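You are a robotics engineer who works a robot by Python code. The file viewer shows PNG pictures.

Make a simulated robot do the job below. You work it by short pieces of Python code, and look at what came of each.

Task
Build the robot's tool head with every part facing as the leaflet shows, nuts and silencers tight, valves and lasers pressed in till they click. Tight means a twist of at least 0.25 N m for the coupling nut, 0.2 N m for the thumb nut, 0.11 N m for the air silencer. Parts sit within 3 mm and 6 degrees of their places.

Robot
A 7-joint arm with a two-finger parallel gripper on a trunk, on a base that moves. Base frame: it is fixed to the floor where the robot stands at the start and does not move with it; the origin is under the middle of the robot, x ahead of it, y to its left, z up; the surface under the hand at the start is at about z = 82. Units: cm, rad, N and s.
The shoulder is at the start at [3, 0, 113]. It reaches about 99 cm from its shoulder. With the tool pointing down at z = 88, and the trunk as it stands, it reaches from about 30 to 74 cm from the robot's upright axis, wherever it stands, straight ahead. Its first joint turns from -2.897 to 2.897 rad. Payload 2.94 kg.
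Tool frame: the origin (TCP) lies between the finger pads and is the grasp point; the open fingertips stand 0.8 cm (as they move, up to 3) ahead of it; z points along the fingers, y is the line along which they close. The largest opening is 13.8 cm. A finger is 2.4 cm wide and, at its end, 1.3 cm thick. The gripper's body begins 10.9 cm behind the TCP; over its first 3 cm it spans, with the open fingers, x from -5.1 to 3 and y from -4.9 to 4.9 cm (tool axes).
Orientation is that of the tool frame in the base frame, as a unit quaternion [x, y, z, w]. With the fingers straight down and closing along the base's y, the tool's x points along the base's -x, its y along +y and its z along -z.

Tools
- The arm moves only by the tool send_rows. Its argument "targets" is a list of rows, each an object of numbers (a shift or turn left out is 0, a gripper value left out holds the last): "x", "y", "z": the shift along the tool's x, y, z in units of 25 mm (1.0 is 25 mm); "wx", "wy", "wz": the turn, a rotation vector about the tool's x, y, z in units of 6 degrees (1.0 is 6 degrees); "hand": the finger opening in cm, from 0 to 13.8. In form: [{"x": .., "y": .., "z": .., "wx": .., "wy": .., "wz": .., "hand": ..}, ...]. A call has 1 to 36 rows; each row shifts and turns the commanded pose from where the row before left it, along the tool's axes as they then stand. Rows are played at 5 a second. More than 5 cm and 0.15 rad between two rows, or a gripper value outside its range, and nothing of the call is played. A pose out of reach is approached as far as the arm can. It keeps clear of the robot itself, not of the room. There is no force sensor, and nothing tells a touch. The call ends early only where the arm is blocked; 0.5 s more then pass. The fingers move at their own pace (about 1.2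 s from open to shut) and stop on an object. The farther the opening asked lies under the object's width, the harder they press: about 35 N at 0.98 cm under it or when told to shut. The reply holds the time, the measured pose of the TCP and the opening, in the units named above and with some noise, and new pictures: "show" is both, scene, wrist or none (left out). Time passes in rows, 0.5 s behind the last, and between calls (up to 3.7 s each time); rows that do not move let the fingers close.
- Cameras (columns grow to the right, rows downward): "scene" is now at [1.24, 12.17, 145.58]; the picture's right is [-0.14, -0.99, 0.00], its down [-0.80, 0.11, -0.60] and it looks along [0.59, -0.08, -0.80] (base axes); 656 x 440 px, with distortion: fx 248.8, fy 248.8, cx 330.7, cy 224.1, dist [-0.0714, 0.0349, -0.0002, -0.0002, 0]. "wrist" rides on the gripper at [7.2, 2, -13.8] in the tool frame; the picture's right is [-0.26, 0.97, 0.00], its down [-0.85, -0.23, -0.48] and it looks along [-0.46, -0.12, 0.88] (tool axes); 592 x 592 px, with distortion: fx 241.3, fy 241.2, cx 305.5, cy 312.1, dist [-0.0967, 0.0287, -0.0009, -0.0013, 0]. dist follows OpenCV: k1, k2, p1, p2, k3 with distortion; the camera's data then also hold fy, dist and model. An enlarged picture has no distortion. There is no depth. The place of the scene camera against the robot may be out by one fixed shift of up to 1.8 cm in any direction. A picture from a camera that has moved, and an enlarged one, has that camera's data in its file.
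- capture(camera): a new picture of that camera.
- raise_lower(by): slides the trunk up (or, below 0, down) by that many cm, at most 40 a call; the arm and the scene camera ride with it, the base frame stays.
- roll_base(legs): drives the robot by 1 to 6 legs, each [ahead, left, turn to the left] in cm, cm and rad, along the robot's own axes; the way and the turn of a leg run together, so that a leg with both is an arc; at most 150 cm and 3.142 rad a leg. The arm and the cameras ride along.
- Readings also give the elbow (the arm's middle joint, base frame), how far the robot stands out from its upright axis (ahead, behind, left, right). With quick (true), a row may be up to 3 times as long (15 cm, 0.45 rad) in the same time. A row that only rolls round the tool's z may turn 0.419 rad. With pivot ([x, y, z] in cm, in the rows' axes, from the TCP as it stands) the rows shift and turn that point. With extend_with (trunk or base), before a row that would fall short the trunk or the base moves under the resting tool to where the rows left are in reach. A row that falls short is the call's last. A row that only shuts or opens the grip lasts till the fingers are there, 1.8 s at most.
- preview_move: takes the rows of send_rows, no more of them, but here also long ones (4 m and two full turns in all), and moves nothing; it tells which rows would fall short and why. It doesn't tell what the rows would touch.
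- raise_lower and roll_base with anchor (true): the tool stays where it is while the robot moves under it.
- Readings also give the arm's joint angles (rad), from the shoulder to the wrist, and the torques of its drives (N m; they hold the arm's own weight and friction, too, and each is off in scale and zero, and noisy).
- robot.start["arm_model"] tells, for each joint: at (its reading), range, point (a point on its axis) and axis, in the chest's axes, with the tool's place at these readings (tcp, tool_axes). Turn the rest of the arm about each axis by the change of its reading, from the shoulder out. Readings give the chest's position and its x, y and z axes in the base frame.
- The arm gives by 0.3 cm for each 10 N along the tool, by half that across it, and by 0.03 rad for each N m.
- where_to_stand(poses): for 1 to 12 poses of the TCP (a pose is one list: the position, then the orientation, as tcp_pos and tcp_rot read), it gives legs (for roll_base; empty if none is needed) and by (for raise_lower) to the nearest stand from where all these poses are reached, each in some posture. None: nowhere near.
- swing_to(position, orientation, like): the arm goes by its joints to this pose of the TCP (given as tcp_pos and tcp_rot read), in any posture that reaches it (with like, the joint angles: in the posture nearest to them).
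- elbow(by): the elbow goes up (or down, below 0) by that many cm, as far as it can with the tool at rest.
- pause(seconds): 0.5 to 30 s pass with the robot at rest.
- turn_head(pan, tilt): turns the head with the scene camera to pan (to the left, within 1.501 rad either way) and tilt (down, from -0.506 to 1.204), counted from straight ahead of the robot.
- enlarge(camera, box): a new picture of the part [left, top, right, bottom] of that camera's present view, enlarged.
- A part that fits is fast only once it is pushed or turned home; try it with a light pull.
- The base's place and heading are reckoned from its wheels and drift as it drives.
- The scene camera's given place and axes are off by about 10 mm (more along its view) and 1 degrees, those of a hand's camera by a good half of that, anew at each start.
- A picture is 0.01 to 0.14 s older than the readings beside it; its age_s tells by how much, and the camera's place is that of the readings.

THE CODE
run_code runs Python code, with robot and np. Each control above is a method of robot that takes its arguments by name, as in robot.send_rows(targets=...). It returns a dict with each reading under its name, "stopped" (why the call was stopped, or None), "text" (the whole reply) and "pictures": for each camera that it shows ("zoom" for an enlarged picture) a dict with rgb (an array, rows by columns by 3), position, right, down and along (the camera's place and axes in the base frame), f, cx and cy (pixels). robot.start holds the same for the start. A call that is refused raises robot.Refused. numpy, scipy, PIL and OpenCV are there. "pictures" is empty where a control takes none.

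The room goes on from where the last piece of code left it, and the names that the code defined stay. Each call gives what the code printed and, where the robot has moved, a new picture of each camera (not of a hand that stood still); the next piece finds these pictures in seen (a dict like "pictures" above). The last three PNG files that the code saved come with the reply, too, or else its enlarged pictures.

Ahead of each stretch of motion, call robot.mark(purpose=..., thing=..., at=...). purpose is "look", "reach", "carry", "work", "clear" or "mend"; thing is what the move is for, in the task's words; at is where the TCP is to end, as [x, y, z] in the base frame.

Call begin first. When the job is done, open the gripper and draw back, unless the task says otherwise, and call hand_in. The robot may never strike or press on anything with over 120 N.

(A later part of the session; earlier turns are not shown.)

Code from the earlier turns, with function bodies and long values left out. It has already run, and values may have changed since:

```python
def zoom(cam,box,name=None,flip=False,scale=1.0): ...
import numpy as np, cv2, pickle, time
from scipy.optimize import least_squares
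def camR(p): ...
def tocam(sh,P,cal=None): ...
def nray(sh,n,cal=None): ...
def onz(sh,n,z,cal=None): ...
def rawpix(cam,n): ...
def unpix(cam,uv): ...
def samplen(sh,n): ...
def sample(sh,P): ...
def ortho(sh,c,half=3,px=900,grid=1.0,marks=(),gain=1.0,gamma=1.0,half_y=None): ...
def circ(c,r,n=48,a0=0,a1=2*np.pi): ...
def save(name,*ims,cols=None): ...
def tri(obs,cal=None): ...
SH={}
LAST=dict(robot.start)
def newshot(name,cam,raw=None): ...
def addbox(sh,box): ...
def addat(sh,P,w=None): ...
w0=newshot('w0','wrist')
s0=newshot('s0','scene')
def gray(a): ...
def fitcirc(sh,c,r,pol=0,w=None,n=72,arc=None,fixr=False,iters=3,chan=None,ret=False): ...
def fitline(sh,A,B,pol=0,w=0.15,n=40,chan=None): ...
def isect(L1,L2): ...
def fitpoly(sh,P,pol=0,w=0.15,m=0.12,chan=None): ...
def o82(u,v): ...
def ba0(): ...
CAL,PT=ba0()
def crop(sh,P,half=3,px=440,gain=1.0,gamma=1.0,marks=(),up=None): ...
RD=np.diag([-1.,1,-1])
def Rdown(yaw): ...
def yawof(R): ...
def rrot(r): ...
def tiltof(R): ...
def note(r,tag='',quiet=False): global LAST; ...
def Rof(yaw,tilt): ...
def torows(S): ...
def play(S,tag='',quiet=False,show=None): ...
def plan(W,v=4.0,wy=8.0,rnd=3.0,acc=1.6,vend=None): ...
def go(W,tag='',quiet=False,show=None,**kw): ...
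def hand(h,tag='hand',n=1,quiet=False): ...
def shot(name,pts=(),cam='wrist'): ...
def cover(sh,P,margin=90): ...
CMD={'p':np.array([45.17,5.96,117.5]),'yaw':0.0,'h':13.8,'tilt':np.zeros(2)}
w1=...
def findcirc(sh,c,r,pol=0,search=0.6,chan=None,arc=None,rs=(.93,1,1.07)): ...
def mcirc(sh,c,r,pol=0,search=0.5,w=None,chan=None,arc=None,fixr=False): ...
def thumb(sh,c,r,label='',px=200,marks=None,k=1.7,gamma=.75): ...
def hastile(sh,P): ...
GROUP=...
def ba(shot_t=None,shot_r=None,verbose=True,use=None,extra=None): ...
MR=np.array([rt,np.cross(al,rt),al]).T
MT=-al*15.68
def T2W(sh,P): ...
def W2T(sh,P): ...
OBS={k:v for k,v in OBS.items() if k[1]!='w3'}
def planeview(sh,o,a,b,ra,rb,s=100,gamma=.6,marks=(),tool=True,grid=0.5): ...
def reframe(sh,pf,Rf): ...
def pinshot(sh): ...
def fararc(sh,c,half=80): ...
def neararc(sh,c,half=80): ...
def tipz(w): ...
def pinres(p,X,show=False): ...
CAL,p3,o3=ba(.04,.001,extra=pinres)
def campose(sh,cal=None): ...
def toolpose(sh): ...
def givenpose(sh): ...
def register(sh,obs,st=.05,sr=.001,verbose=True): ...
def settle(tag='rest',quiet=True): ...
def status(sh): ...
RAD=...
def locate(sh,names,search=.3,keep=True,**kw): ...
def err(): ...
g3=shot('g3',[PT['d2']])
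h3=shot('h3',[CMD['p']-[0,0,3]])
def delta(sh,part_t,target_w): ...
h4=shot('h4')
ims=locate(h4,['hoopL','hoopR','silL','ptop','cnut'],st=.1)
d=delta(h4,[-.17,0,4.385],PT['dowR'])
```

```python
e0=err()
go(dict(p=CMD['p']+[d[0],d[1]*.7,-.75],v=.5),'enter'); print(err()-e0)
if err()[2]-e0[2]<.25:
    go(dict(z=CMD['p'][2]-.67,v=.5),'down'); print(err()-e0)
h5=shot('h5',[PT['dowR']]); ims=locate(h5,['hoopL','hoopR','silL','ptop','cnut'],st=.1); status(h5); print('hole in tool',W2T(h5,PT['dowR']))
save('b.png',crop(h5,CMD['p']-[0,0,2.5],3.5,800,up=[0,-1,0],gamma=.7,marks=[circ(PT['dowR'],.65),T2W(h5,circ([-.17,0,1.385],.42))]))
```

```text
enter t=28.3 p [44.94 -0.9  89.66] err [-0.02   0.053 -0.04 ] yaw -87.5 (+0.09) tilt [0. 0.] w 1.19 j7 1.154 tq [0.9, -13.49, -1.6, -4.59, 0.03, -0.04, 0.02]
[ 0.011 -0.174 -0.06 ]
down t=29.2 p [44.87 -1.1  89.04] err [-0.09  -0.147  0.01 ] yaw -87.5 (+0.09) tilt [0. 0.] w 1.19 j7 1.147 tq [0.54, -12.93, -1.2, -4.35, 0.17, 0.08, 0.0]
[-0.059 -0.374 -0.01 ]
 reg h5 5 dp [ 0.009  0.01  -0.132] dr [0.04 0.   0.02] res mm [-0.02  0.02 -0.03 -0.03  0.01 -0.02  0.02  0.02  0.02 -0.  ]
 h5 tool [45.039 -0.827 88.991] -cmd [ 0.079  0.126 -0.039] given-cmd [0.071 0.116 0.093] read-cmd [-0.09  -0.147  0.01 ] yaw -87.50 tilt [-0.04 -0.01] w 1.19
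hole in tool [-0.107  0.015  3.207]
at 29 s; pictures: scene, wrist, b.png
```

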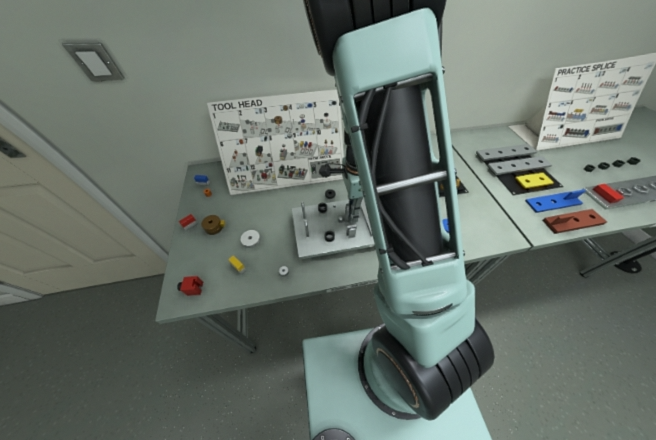

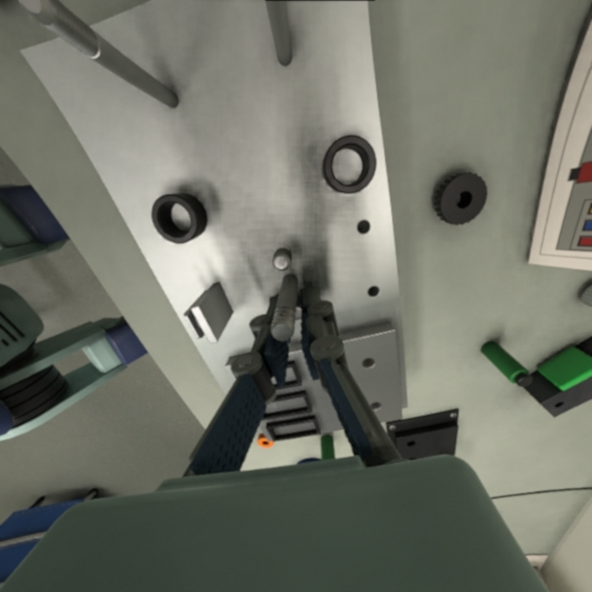

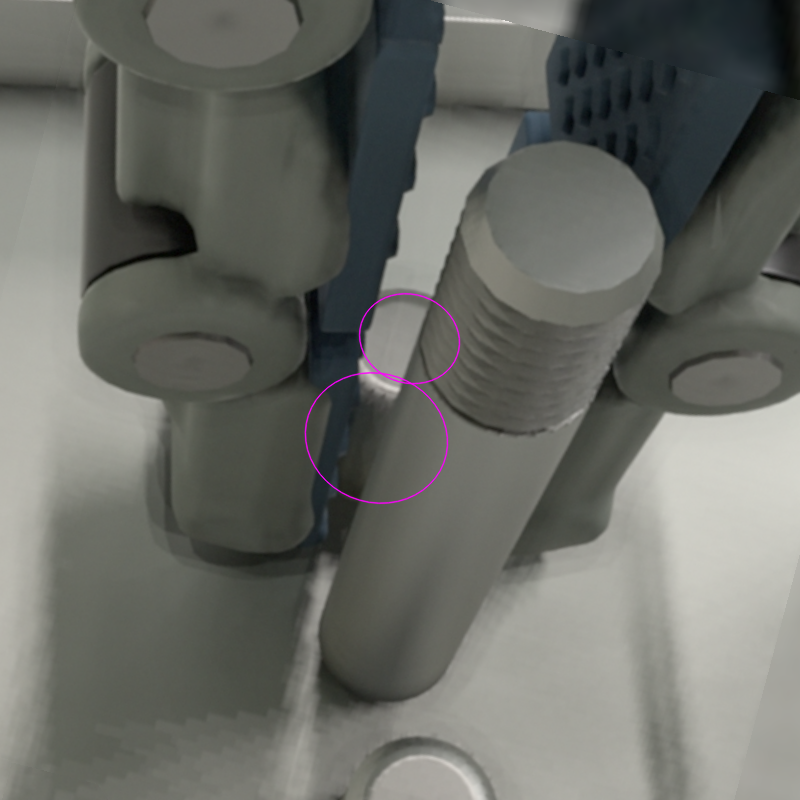

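```python
print(sorted({s for _,s in OBS}))
def ba(shot_t=.09,shot_r=.0012,verbose=True,use=None,extra=None):
    O={k:v for k,v in OBS.items() if (use is None or use(k))}
    names=sorted({k for k,_ in O if sum(1 for kk,_ in O if kk==k)>=2}); O={k:v for k,v in O.items() if k[0] in names}
    shs=sorted({s for _,s in O if SH[s]['cam']=='wrist'})
    X0=np.array([PT[k] for k in names]); nX=X0.size; D0=np.array([SH[s].get('d',np.zeros(6)) for s in shs])
    idx={k:i for i,k in enumerate(names)}; allsh=sorted({s for _,s in O})
    per={s:(np.array([idx[k] for (k,q) in O if q==s]),np.array([n for (k,q),n in O.items() if q==s])) for s in allsh}
    rd={s:(np.array(SH[s]['read']['tcp_pos'])-givenpose(SH[s])[0])@SH[s]['R0'] for s in shs}
    def res(p,ret=False):
        X=p[12:12+nX].reshape(-1,3); D=p[12+nX:].reshape(-1,6); r=[]; out={}
        for s in allsh:
            c=(p[:6] if SH[s]['cam']=='wrist' else p[6:12]).copy()
            if s in shs: c+=D[shs.index(s)]
            pp,R=campose(SH[s],{SH[s]['cam']:c}); i,n=per[s]; Q=(X[i]-pp)@R; e=(Q[:,:2]/Q[:,2:]-n); out[s]=e*1400
            r.append((e/np.hypot(.2/1400,.005/Q[:,2:])).ravel())
        if ret: return out
        r+=[p[:3]/.8,p[3:6]/.01,p[6:9]/1.5,p[9:12]/.02]
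        for g in set(GROUP.values()):
            z=np.array([X[idx[k],2] for k in GROUP if GROUP[k]==g and k in idx])
            if len(z): r.append((z-z.mean())/.01)
        for i,s in enumerate(shs):
            dt=D[i,:3]+np.cross(D[i,3:],[0,0,15.7]); r+=[dt/shot_t,(dt-rd[s])/shot_t,D[i,3:]/shot_r]
        if extra: r.append(np.array(extra(p,dict(zip(names,X)))))
        return np.concatenate(r)
    s=least_squares(res,np.r_[CAL['wrist'],CAL['scene'],X0.ravel(),D0.ravel()],loss='soft_l1',f_scale=2,x_scale='jac')
    out=res(s.x,True); cov=np.linalg.pinv(s.jac.T@s.jac); D=s.x[12+nX:].reshape(-1,6)
    if verbose:
        print('cost',round(s.cost,1),'n',len(O),'wrist',s.x[:3],np.degrees(s.x[3:6]),'sd',np.sqrt(np.diag(cov))[:3],'scene',s.x[6:9],np.degrees(s.x[9:12]))
        print({sn:round(float(np.sqrt((e**2).mean())),2) for sn,e in out.items()})
    return {'wrist':s.x[:6],'scene':s.x[6:12]},dict(zip(names,s.x[12:12+nX].reshape(-1,3))),dict(zip(shs,D))
def adopt(c,p,D):
    global CAL
    CAL=c; PT.update(p)
    for s,d in D.items(): SH[s]['d']=d
c,p,D=ba(extra=pinres); pinres(c['wrist'],None,True)
for k in p: print(k,p[k],p[k]-PT[k])
adopt(c,p,D)
B=PT['brown']
save('a.png',ortho(w0,B,half=4.5,px=800,gamma=.7),ortho(s0,B,half=4.5,px=800,gamma=.7))
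```

```text
['g1', 'g2', 'g3', 'h1', 'h2', 'h3', 'h4', 'h5', 's0', 'w0', 'w1', 'w2', 'w3b']
cost 37.0 n 95 wrist [ 0.634 -0.766 -0.588] [-0.046  0.17  -0.501] sd [0.022 0.041 0.03 ] scene [-0.314  0.962 -1.67 ] [0.125 0.286 0.558]
{'g1': 0.05, 'g2': 0.05, 'g3': 0.01, 'h1': 0.14, 'h2': 0.06, 'h3': 0.06, 'h4': 0.08, 'h5': 0.11, 's0': 0.09, 'w0': 0.12, 'w1': 0.13, 'w2': 0.14, 'w3b': 0.11}
w0 0 [ 1.289  8.321 -2.74 ] [ 1.289 -8.324 -2.74 ]
w0 1 [ 1.289  8.421 -6.76 ] [ 1.289 -8.426 -6.757]
w1 0 [ 1.289  5.924 -1.046] [ 1.289 -5.937 -1.057]
w3b 0 [ 1.289  3.215 -0.577] [ 1.289 -3.211 -0.572]
w3b 1 [ 1.289  3.316 -4.597] [ 1.289 -3.309 -4.591]
b 1.2888085412537889 [-6.664  2.817  3.026] cam [  7.953   2.805 -13.947]
bdisc [ 40.075 -31.897  82.811] [-0.098  0.051  0.059]
boxA [ 71.81  -20.351  85.365] [-0.116  0.023  0.041]
boxB [ 77.114 -16.084  85.364] [-0.12   0.016  0.041]
brown [51.261 43.064 85.051] [-0.047 -0.002  0.034]
cnut [59.085  3.902 83.555] [-0.09   0.01   0.046]
dowL [44.785  2.892 85.832] [-0.075  0.024  0.045]
dowR [44.979 -0.908 85.831] [-0.077  0.026  0.047]
hoopL [50.756  3.791 85.831] [-0.077  0.017  0.047]
hoopR [51.005 -1.203 85.833] [-0.083  0.02   0.047]
p1top [40.867 13.31  93.043] [-0.058  0.021  0.038]
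ptop [44.891  0.988 92.944] [-0.074  0.025  0.042]
silL [49.797 -7.077 87.214] [-0.087  0.028  0.05 ]
silR [ 50.082 -12.676  87.212] [-0.087  0.03   0.047]
sp2 [ 35.788 -21.309  83.801] [-0.09   0.043  0.047]
tn1 [31.901 21.137 83.561] [-0.055  0.023  0.049]
tn2 [74.1   -7.631 83.559] [-0.114  0.011  0.049]
white [44.771 30.952 83.029] [-0.054  0.009  0.038]
at 29 s; pictures: a.png
```

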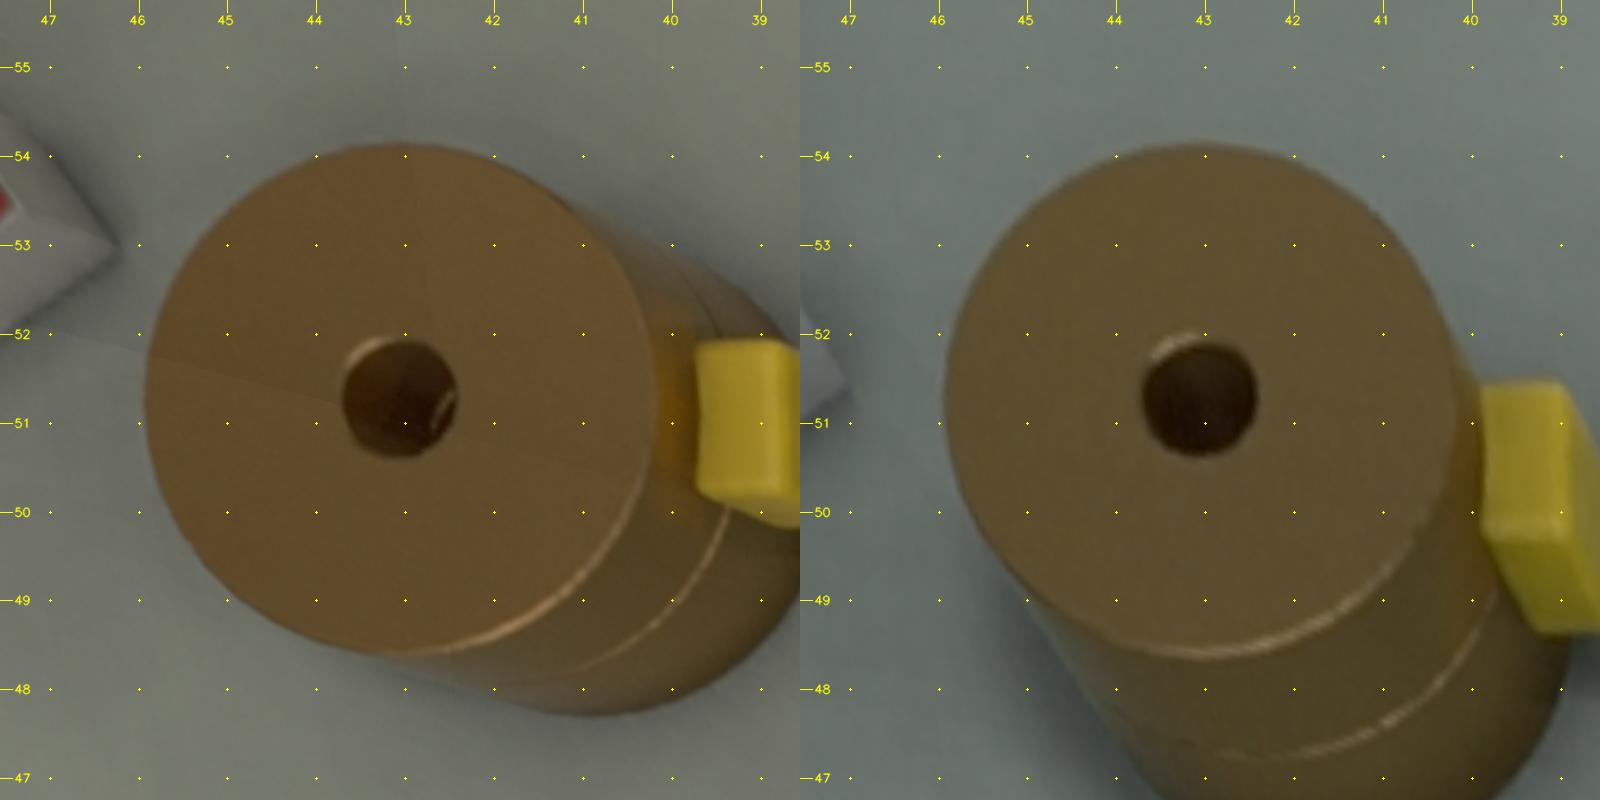

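```python
robot.mark(purpose='clear',thing='second dowel pin',at=[45.0,-1.2,94])
hand(2.3,'open')
robot.mark(purpose='reach',thing='brown coupling',at=[51.26,43.06,85.9])
S=plan([dict(p=[44.97,-1.1,92],v=2),dict(p=[45,-1.3,97.5],r=1.5),dict(p=[47,12,100],yaw=-30,h=4.5,r=3),dict(p=[50.8,40,96],yaw=80,h=7.6,r=3),dict(p=[51.26,43.06,90.5],yaw=90.5)],wy=8.3,v=4.5)
print(len(S),robot.preview_move(targets=torows(S))['text'])
play(S,'over brown'); settle()
RAD['brown']=(.65,1)
b1=shot('b1',[PT['brown'],PT['brown']+[0,-3,-.8],PT['brown']+[2.9,0,0],PT['brown']+[-2.9,0,0],PT['brown']+[0,2.9,0],[55,50,85],[67,46,84],[73,48.5,85],[36.5,33,85],[31.7,45,86]]); ims=locate(b1,['brown','white','tn1'],st=.1); status(b1)
save('a.png',*ims)
save('b.png',ortho(b1,PT['brown']-[0,0,.8],half=4.5,px=800,gamma=.7),ortho(s0,PT['brown']-[0,0,.8],half=4.5,px=800,gamma=.7))
```

```text
open t=29.7 p [44.87 -1.1  89.02] err [-0.09  -0.147 -0.01 ] yaw -87.5 (+0.09) tilt [-0.08 -0.08] w 2.27 j7 1.147 tq [0.1, -13.02, -1.6, -4.76, 0.08, 0.13, 0.05]
27 every row is in reach
over brown t=35.6 p [51.08 43.07 90.35] err [-0.18  0.01 -0.15] yaw 90.5 (+0.15) tilt [-0.24  0.24] w 7.56 j7 -0.773 tq [0.33, -21.81, 1.75, -6.8, 0.16, 0.04, 0.1]
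 reg b1 2 dp [-0.024 -0.01  -0.14 ] dr [-0.   -0.    0.02] res mm [ 0.02 -0.01 -0.02  0.  ]
 b1 tool [51.213 42.963 90.444] -cmd [-0.047 -0.097 -0.056] given-cmd [-0.023 -0.087  0.084] read-cmd [-0.16 -0.01 -0.14] yaw 90.50 tilt [-0.11  0.33] w 7.56
at 36 s; pictures: scene, wrist, a.png, b.png
```

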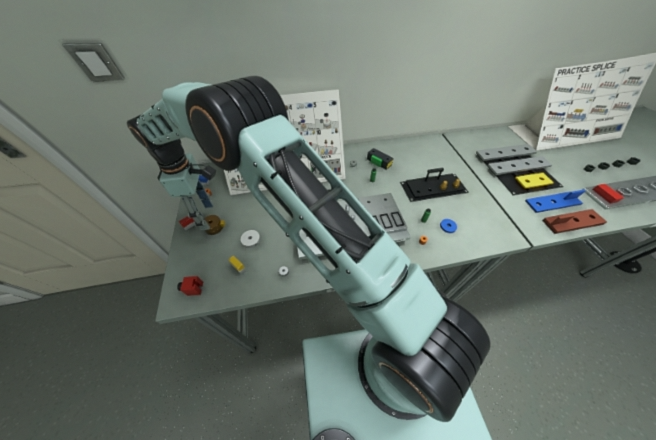

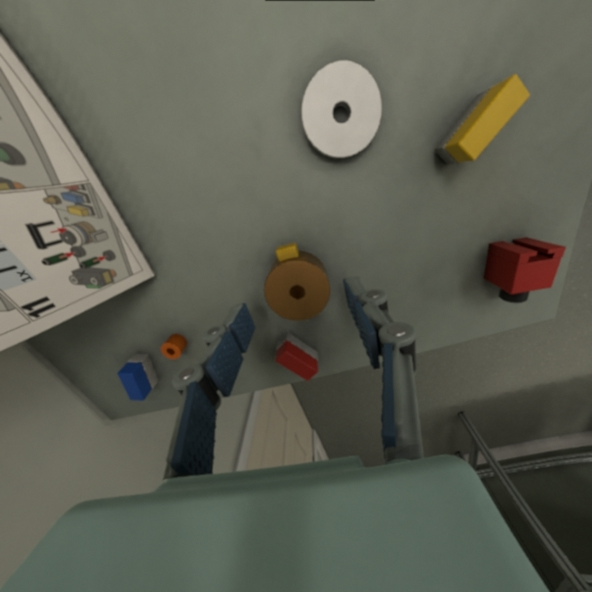

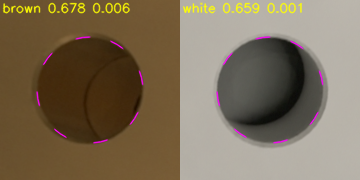

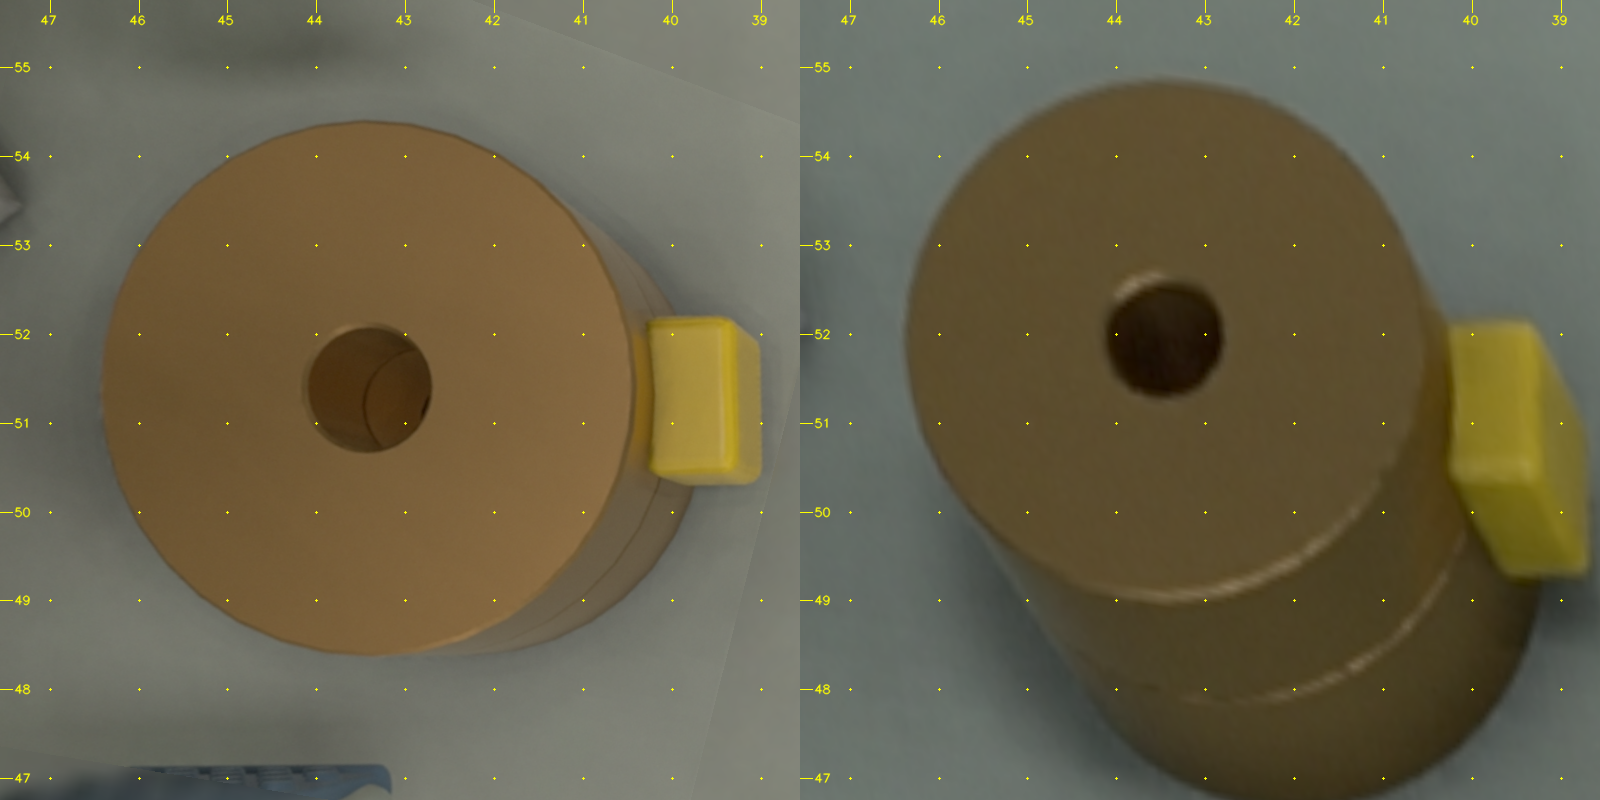

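```python
d=delta(b1,[0,0,5.4],PT['brown']); print(d)
go(dict(p=[CMD['p'][0]+d[0],CMD['p'][1]+d[1],85.95],yaw=90.7,h=7.0,v=1.8),'at brown')
hand(4.8,'grip')
b2=shot('b2',[PT['brown'],PT['brown']+[0,-3,-.8],PT['brown']+[0,2.9,0]]); ims=locate(b2,['white'],st=.1); status(b2)
c,rr,res=fitcirc(b2,PT['brown'],2.88,0,w=.2,arc=fararc(b2,PT['brown'],100)); print(c,rr,res,W2T(b2,c))
save('b.png',ortho(b2,PT['brown'],half=4.5,px=800,gamma=.7,marks=[circ(c,rr)]))
```

```text
[0.058 0.07  0.006]
at brown t=37.2 p [51.22 43.15 85.97] err [-0.098  0.02   0.02 ] yaw 90.7 (-0.13) tilt [-0.16  0.16] w 6.98 j7 -0.768 tq [0.33, -22.29, 1.73, -6.68, 0.05, 0.02, 0.07]
grip t=38.4 p [51.23 43.15 85.98] err [-0.088  0.02   0.03 ] yaw 90.7 (-0.13) tilt [-0.16  0.16] w 5.77 j7 -0.768 tq [0.22, -21.94, 1.56, -6.86, 0.03, 0.15, 0.05]
 reg b2 1 dp [ 0.035  0.016 -0.011] dr [ 0. -0.  0.] res mm [-0.  0.]
 b2 tool [51.305 43.078 85.962] -cmd [-0.013 -0.053  0.012] given-cmd [-0.048 -0.068  0.024] read-cmd [-0.088  0.02   0.03 ] yaw 90.56 tilt [-0.18  0.11] w 5.77
[51.272 43.098 85.051] 2.877856139818046 0.006263656874980936 [-0.019  0.03   0.912]
at 38 s; pictures: scene, wrist, b.png
```

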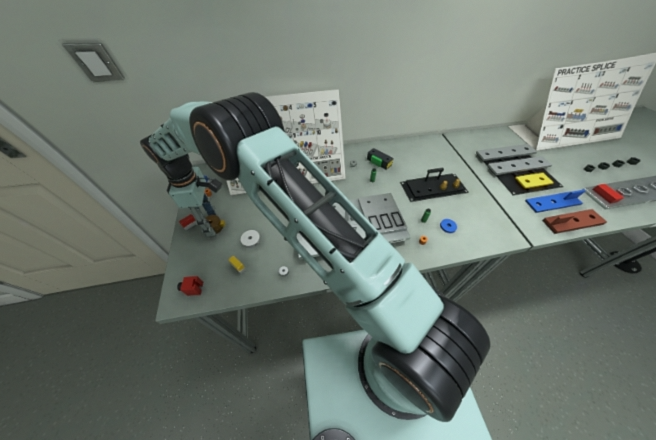

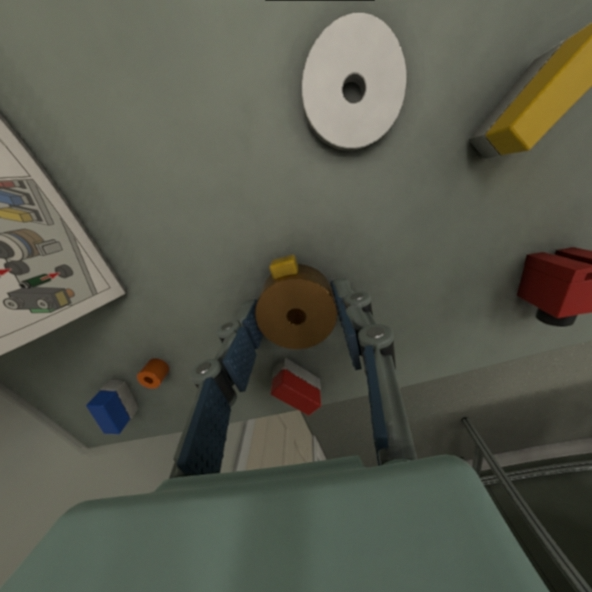

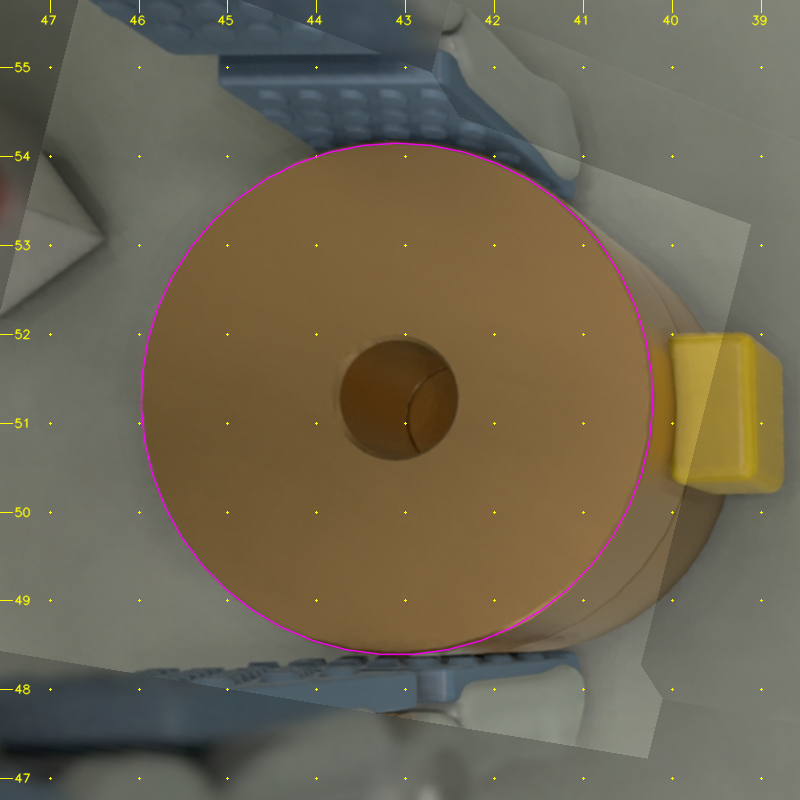

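```python
robot.mark(purpose='carry',thing='brown coupling',at=[44.89,0.99,89.95])
go([dict(z=89.5,v=2,r=1.5),dict(p=[49,30,99.8],yaw=65),dict(p=[45,3,100],yaw=5,r=2),dict(p=[44.9,.99,97.5],yaw=3.0,v=1.5)],'over post',v=4.3); settle()
b3=shot('b3',[T2W(b2,[0,0,0])*0+CMD['p']-[0,0,.9],CMD['p']+[-3.3,0,-1.7],CMD['p']+[2.9,0,-.9],CMD['p']+[0,2.9,-.9],CMD['p']+[0,-2.9,-.9]]); ims=locate(b3,['hoopL','hoopR','silL','silR','p1top','white','sp2','tn1','bdisc'],st=.1); status(b3)
def toolshot(sh):
    """the shot in the frame X=-tool x, Y=tool y, Z=-tool z (like the base frame at yaw 0)"""
    p,R=toolpose(sh); return reframe(sh,p,R@RD)
def TF(P): return np.array(P,float)*[-1,1,-1]
q=toolshot(b3); c,rr,res=fitcirc(q,TF([0,0,.91]),2.88,0,w=.2,arc=fararc(q,[0,0,0],100)); print('brown in tool',TF(c),rr,res,'post in tool',W2T(b3,PT['ptop']))
save('a.png',*ims)
save('b.png',ortho(q,c,half=4.5,px=800,gamma=.7,marks=[circ(c,rr)]),ortho(q,TF([3.2,0,1.71]),half=1.5,px=800,gamma=.7,grid=.25))
```

```text
over post t=42.2 p [44.94  1.   97.44] err [ 0.04  0.01 -0.06] yaw 3.0 (-0.14) tilt [0. 0.] w 5.77 j7 -0.115 tq [-0.19, -13.23, -0.32, -6.72, 0.0, 0.22, 0.1]
 reg b3 6 dp [-0.074  0.082 -0.04 ] dr [0.13 0.02 0.1 ] res mm [ 0.03 -0.02 -0.07  0.02  0.03 -0.02 -0.   -0.07  0.01  0.02 -0.01  0.07]
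 b3 tool [44.971  1.003 97.511] -cmd [0.071 0.013 0.011] given-cmd [ 0.145 -0.069  0.051] read-cmd [ 0.04  0.03 -0.02] yaw 2.91 tilt [-0.01 -0.03] w 5.77
brown in tool [-0.011  0.021  0.91 ] 2.872858183046893 0.005193444121716073 post in tool [ 0.079 -0.009  4.567]
at 43 s; pictures: scene, wrist, a.png, b.png
```

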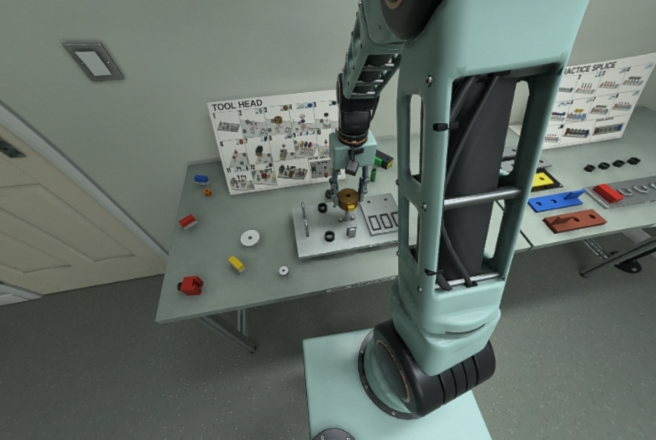

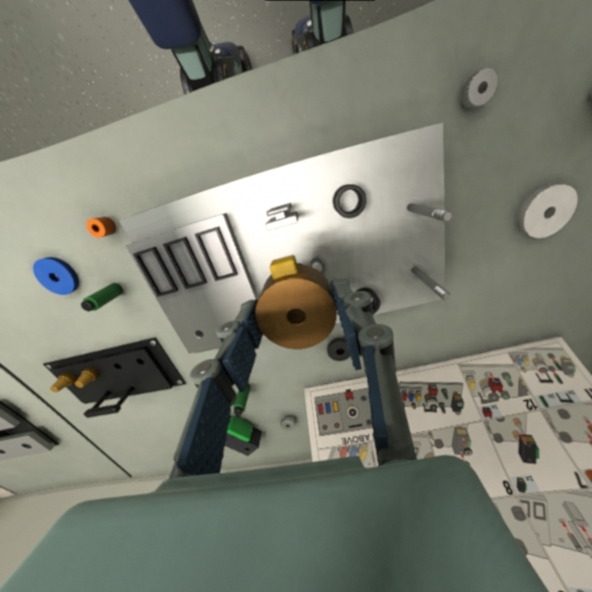

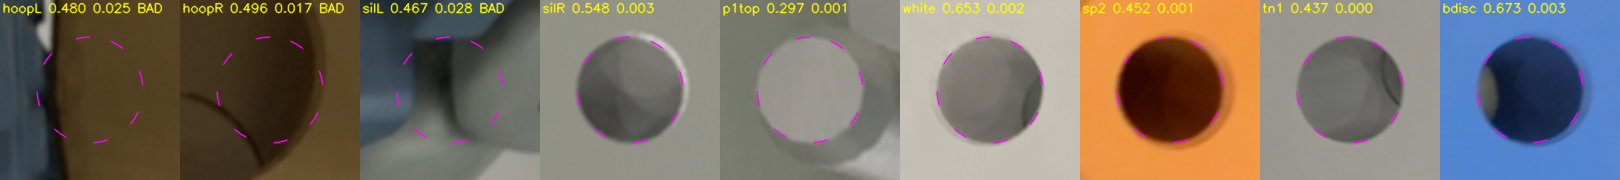

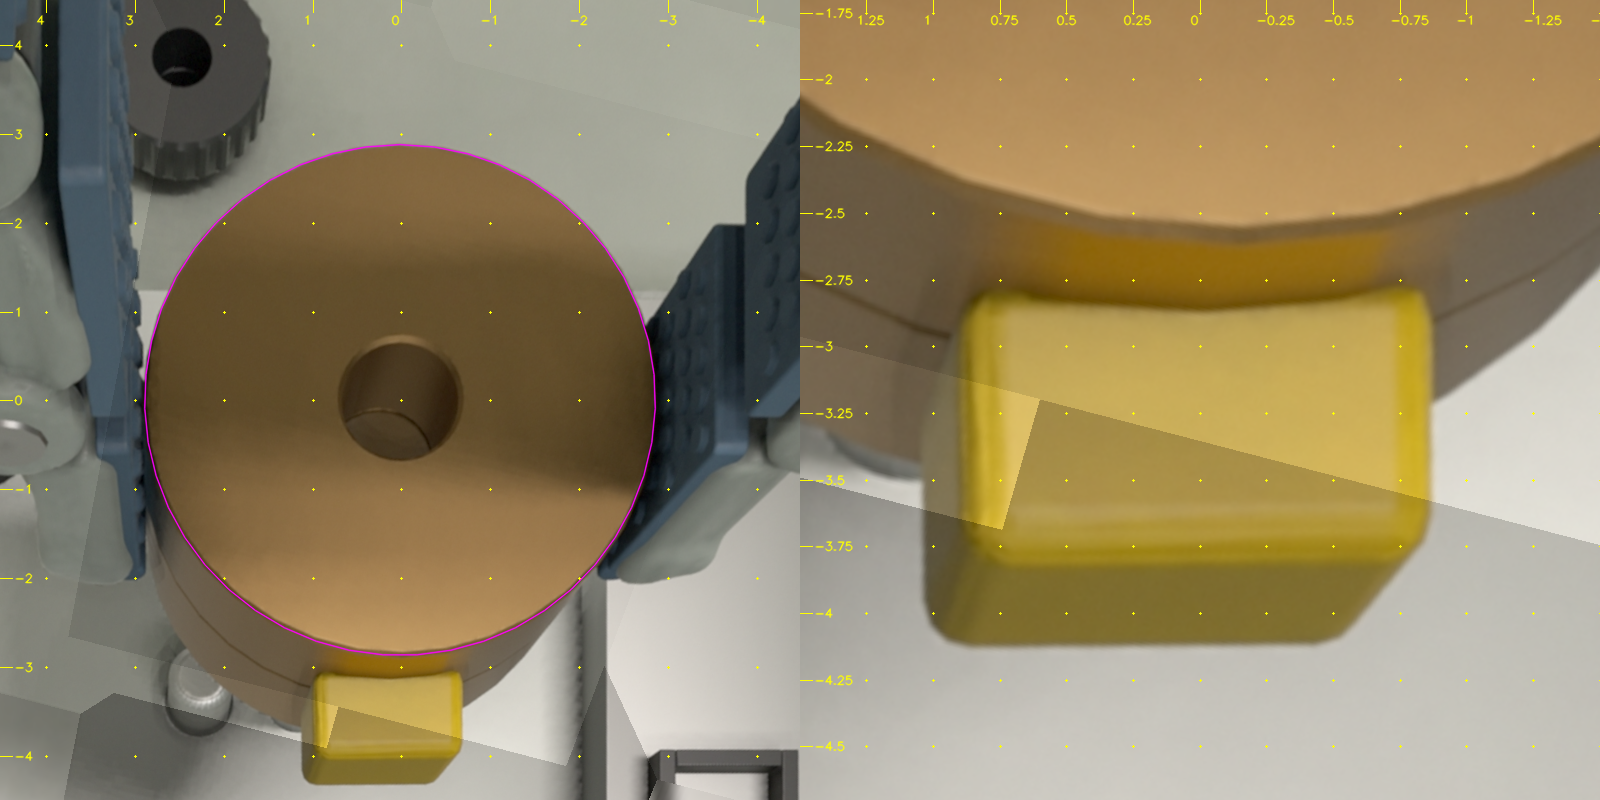

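```python
def zerr():
    p=robot.capture(camera='wrist')['pictures']['wrist']; g=np.array(p['position'])-camR(p)@MR.T@MT
    return (g+np.array(LAST['tcp_pos']))/2-CMD['p']
d=delta(b3,[-.011,.021,4.11],PT['ptop']); print(d)
go([dict(p=CMD['p']+[d[0],d[1],-.25],yaw=2.8,v=.5,r=.1),dict(z=96.3,v=.6)],'enter'); e=zerr(); print(e)
if e[2]<.3:
    go([dict(z=92.3,v=1.5),dict(z=91.0,v=.6)],'on dowels'); e=zerr(); print(e)
    if e[2]<.3:
        go(dict(z=89.92,v=.6),'seat'); print(zerr())
b4=shot('b4',[CMD['p']-[0,0,.9],CMD['p']+[-3.3,0,-1.7],CMD['p']+[2.9,0,-.9]]); ims=locate(b4,['silR','p1top','sp2','ptop','white'],st=.1); status(b4)
q=toolshot(b4); c,rr,res=fitcirc(q,TF([0,0,.91]),2.88,0,w=.2,arc=fararc(q,[0,0,0],100)); print('brown in tool',TF(c),rr,res,'world',T2W(b4,TF(c)))
sc=shot('sc',[[44.9,1,88]],'scene')
save('b.png',crop(b4,CMD['p']-[0,0,2],5,800,up=[1,0,0],gamma=.7),crop(sc,[44.9,1,88],6,800))
```

```text
[-0.089 -0.035 -0.457]
enter t=43.8 p [44.78  1.07 96.14] err [-0.031  0.115 -0.16 ] yaw 2.8 (+0.18) tilt [0. 0.] w 5.77 j7 -0.122 tq [0.51, -12.72, -0.19, -6.66, 0.16, 0.21, 0.04]
[-0.022  0.017 -0.056]
on dowels t=45.2 p [44.78  1.01 90.91] err [-0.031  0.055 -0.09 ] yaw 2.8 (+0.18) tilt [0. 0.] w 5.77 j7 -0.154 tq [0.23, -14.82, -0.12, -5.23, 0.13, 0.08, 0.02]
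[-0.013  0.008 -0.089]
seat t=46.0 p [44.74  1.04 89.89] err [-0.071  0.085 -0.03 ] yaw 2.8 (+0.18) tilt [-0.    0.11] w 5.77 j7 -0.164 tq [0.55, -13.97, -0.04, -5.3, 0.13, 0.06, 0.03]
[-0.008  0.068 -0.029]
 reg b4 4 dp [-0.099 -0.022  0.244] dr [0.39 0.12 0.15] res mm [-0.   -0.21  0.2   1.76 -0.01  0.34 -0.11 -0.46]
 b4 tool [44.768  0.984 90.135] -cmd [-0.043  0.028  0.215] given-cmd [ 0.055  0.051 -0.029] read-cmd [-0.071  0.085 -0.03 ] yaw 3.11 tilt [-0.01  0.37] w 5.77
brown in tool [0.004 0.021 0.91 ] 2.892351884375547 0.00400374140865159 world [44.763  1.011 89.225]
at 46 s; pictures: scene, wrist, b.png
```

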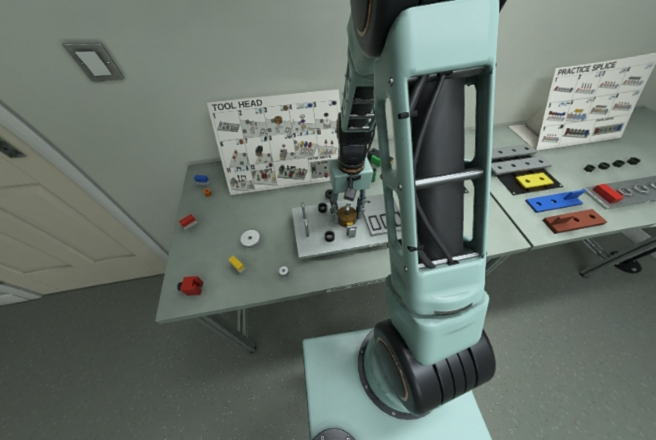

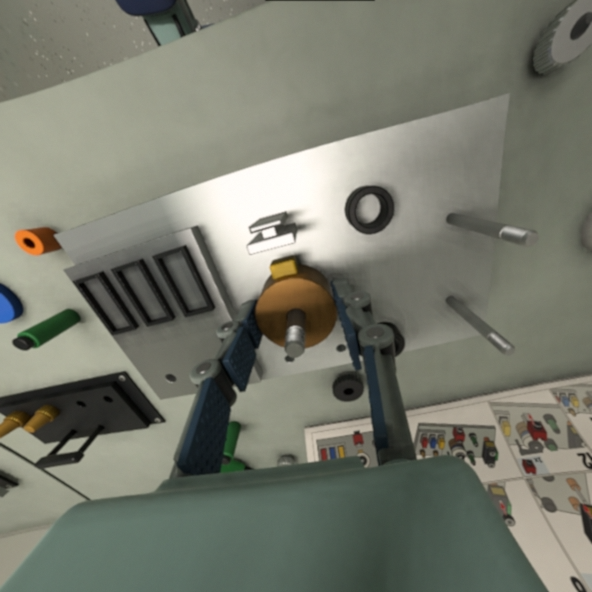

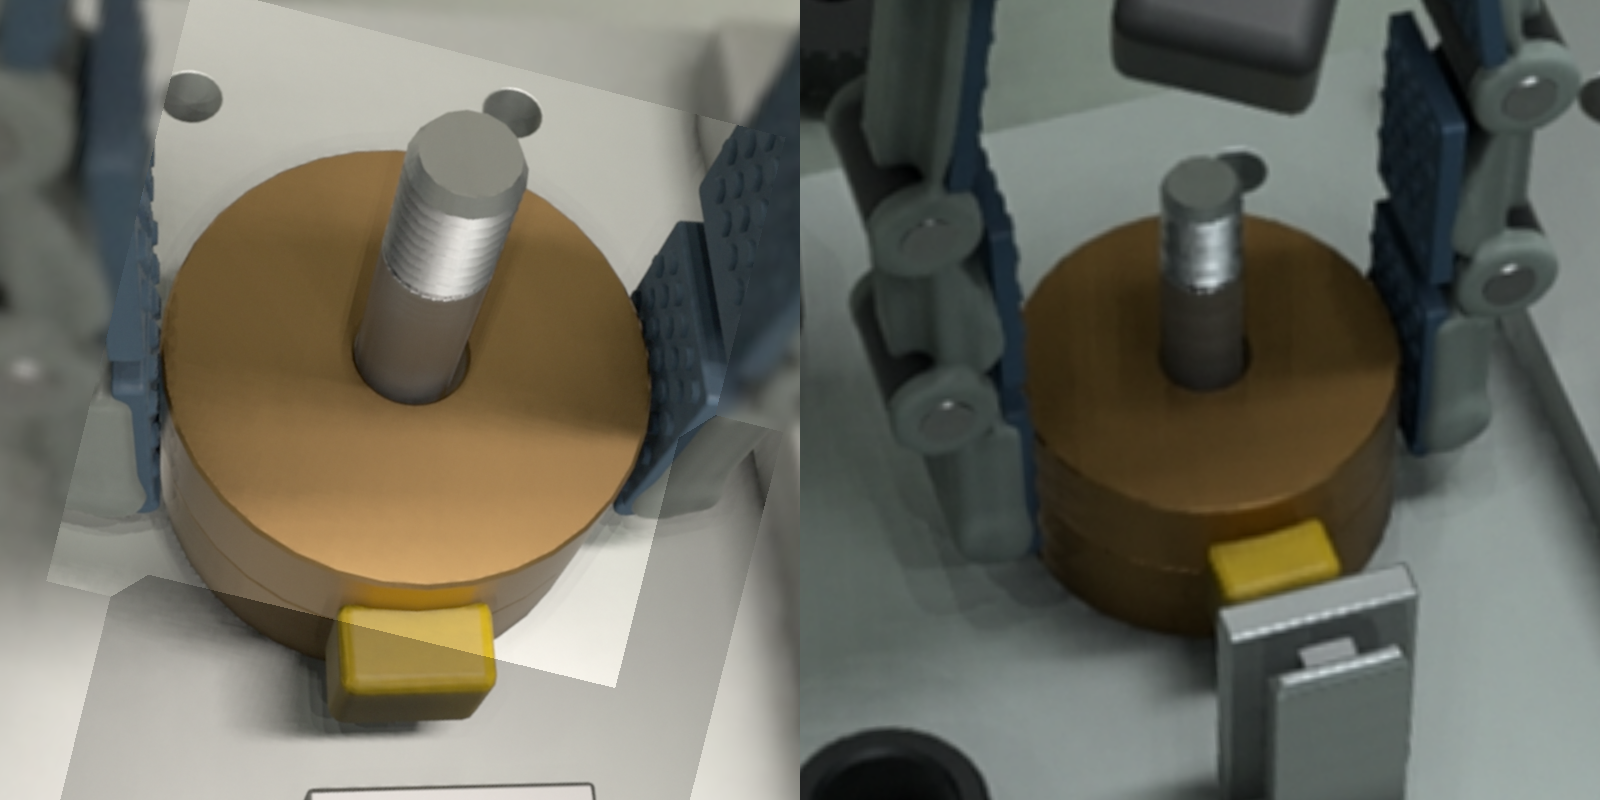

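```python
for k in [k for k in OBS if k[1]=='b4']: del OBS[k]
del b4['d']
def register(sh,obs,st=.1,sr=.0012,verbose=True):
    rd=(np.array(sh['read']['tcp_pos'])-givenpose(sh)[0])@sh['R0']
    def f(d):
        p,R=campose(sh,{sh['cam']:CAL[sh['cam']]+d}); r=[]
        for X,n in obs: Q=(X-p)@R; r+=list((Q[:2]/Q[2]-n)*Q[2]/.008)
        dt=d[:3]+np.cross(d[3:],[0,0,15.7])
        return np.r_[r,dt/st,(dt-rd)/st,d[3:]/sr]
    s=least_squares(f,np.zeros(6),x_scale='jac'); s=least_squares(f,s.x,loss='cauchy',f_scale=2,x_scale='jac'); sh['d']=s.x
    e=np.linalg.norm(s.fun[:-9].reshape(-1,2),axis=1)*.08
    if verbose: print(' reg',sh['name'],len(obs),'dp',toolpose(sh)[0]-givenpose(sh)[0],'dr',np.degrees(sh['R0']@s.x[3:]).round(2),'res mm',e.round(2))
    return e
def locate(sh,names,search=.3,keep=True,**kw):
    ims=[];ob=[];ks=[]
    if 'd' not in sh: register(sh,[],verbose=False)
    for k in names:
        cover(sh,PT[k],60)
        if not hastile(sh,PT[k]): continue
        c,rr,res=mcirc(sh,PT[k],*RAD[k][:2],search=search)
        ok=res<.009 and abs(rr-RAD[k][0])<.035
        ims.append(thumb(sh,c,rr,'%s %.3f %.3f %s'%(k,rr,res,'' if ok else 'BAD'),px=180))
        if ok: ob.append((PT[k],tocam(sh,c))); ks.append(k)
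    while ob:
        e=register(sh,ob,verbose=False,**kw)
        if e.max()>.25 and len(ob)>2: i=int(e.argmax()); print(' drop',ks[i],e[i].round(2)); ob.pop(i); ks.pop(i)
        else: print(' ',ks,end=''); register(sh,ob,**kw); break
    if keep:
        for k,(X,n) in zip(ks,ob): OBS[k,sh['name']]=n
    return ims
ims=locate(b4,['hoopL','hoopR','silR','sp2','ptop']); status(b4); print('brown top',T2W(b4,TF(c)))
save('a.png',*ims)
U=np.array([np.cos(np.radians(2.92)),np.sin(np.radians(2.92)),0]); V=np.array([-U[1],U[0],0])
save('b.png',ortho(w0,[44,1,87.43],half=10,half_y=17,px=1700))
save('c.png',ortho(w1,[44,1,87.43],half=10,half_y=17,px=1700))
```

```text
['hoopL', 'hoopR', 'silR', 'sp2', 'ptop'] reg b4 5 dp [-0.014 -0.078  0.054] dr [-0.01  0.09 -0.01] res mm [0.01 0.04 0.12 0.04 0.02]
 b4 tool [44.853  0.928 89.945] -cmd [ 0.042 -0.027  0.025] given-cmd [ 0.055  0.051 -0.029] read-cmd [-0.071  0.085 -0.03 ] yaw 2.95 tilt [ 0.02 -0.02] w 5.77
brown top [44.848  0.949 89.035]
at 46 s; pictures: a.png, b.png, c.png
```

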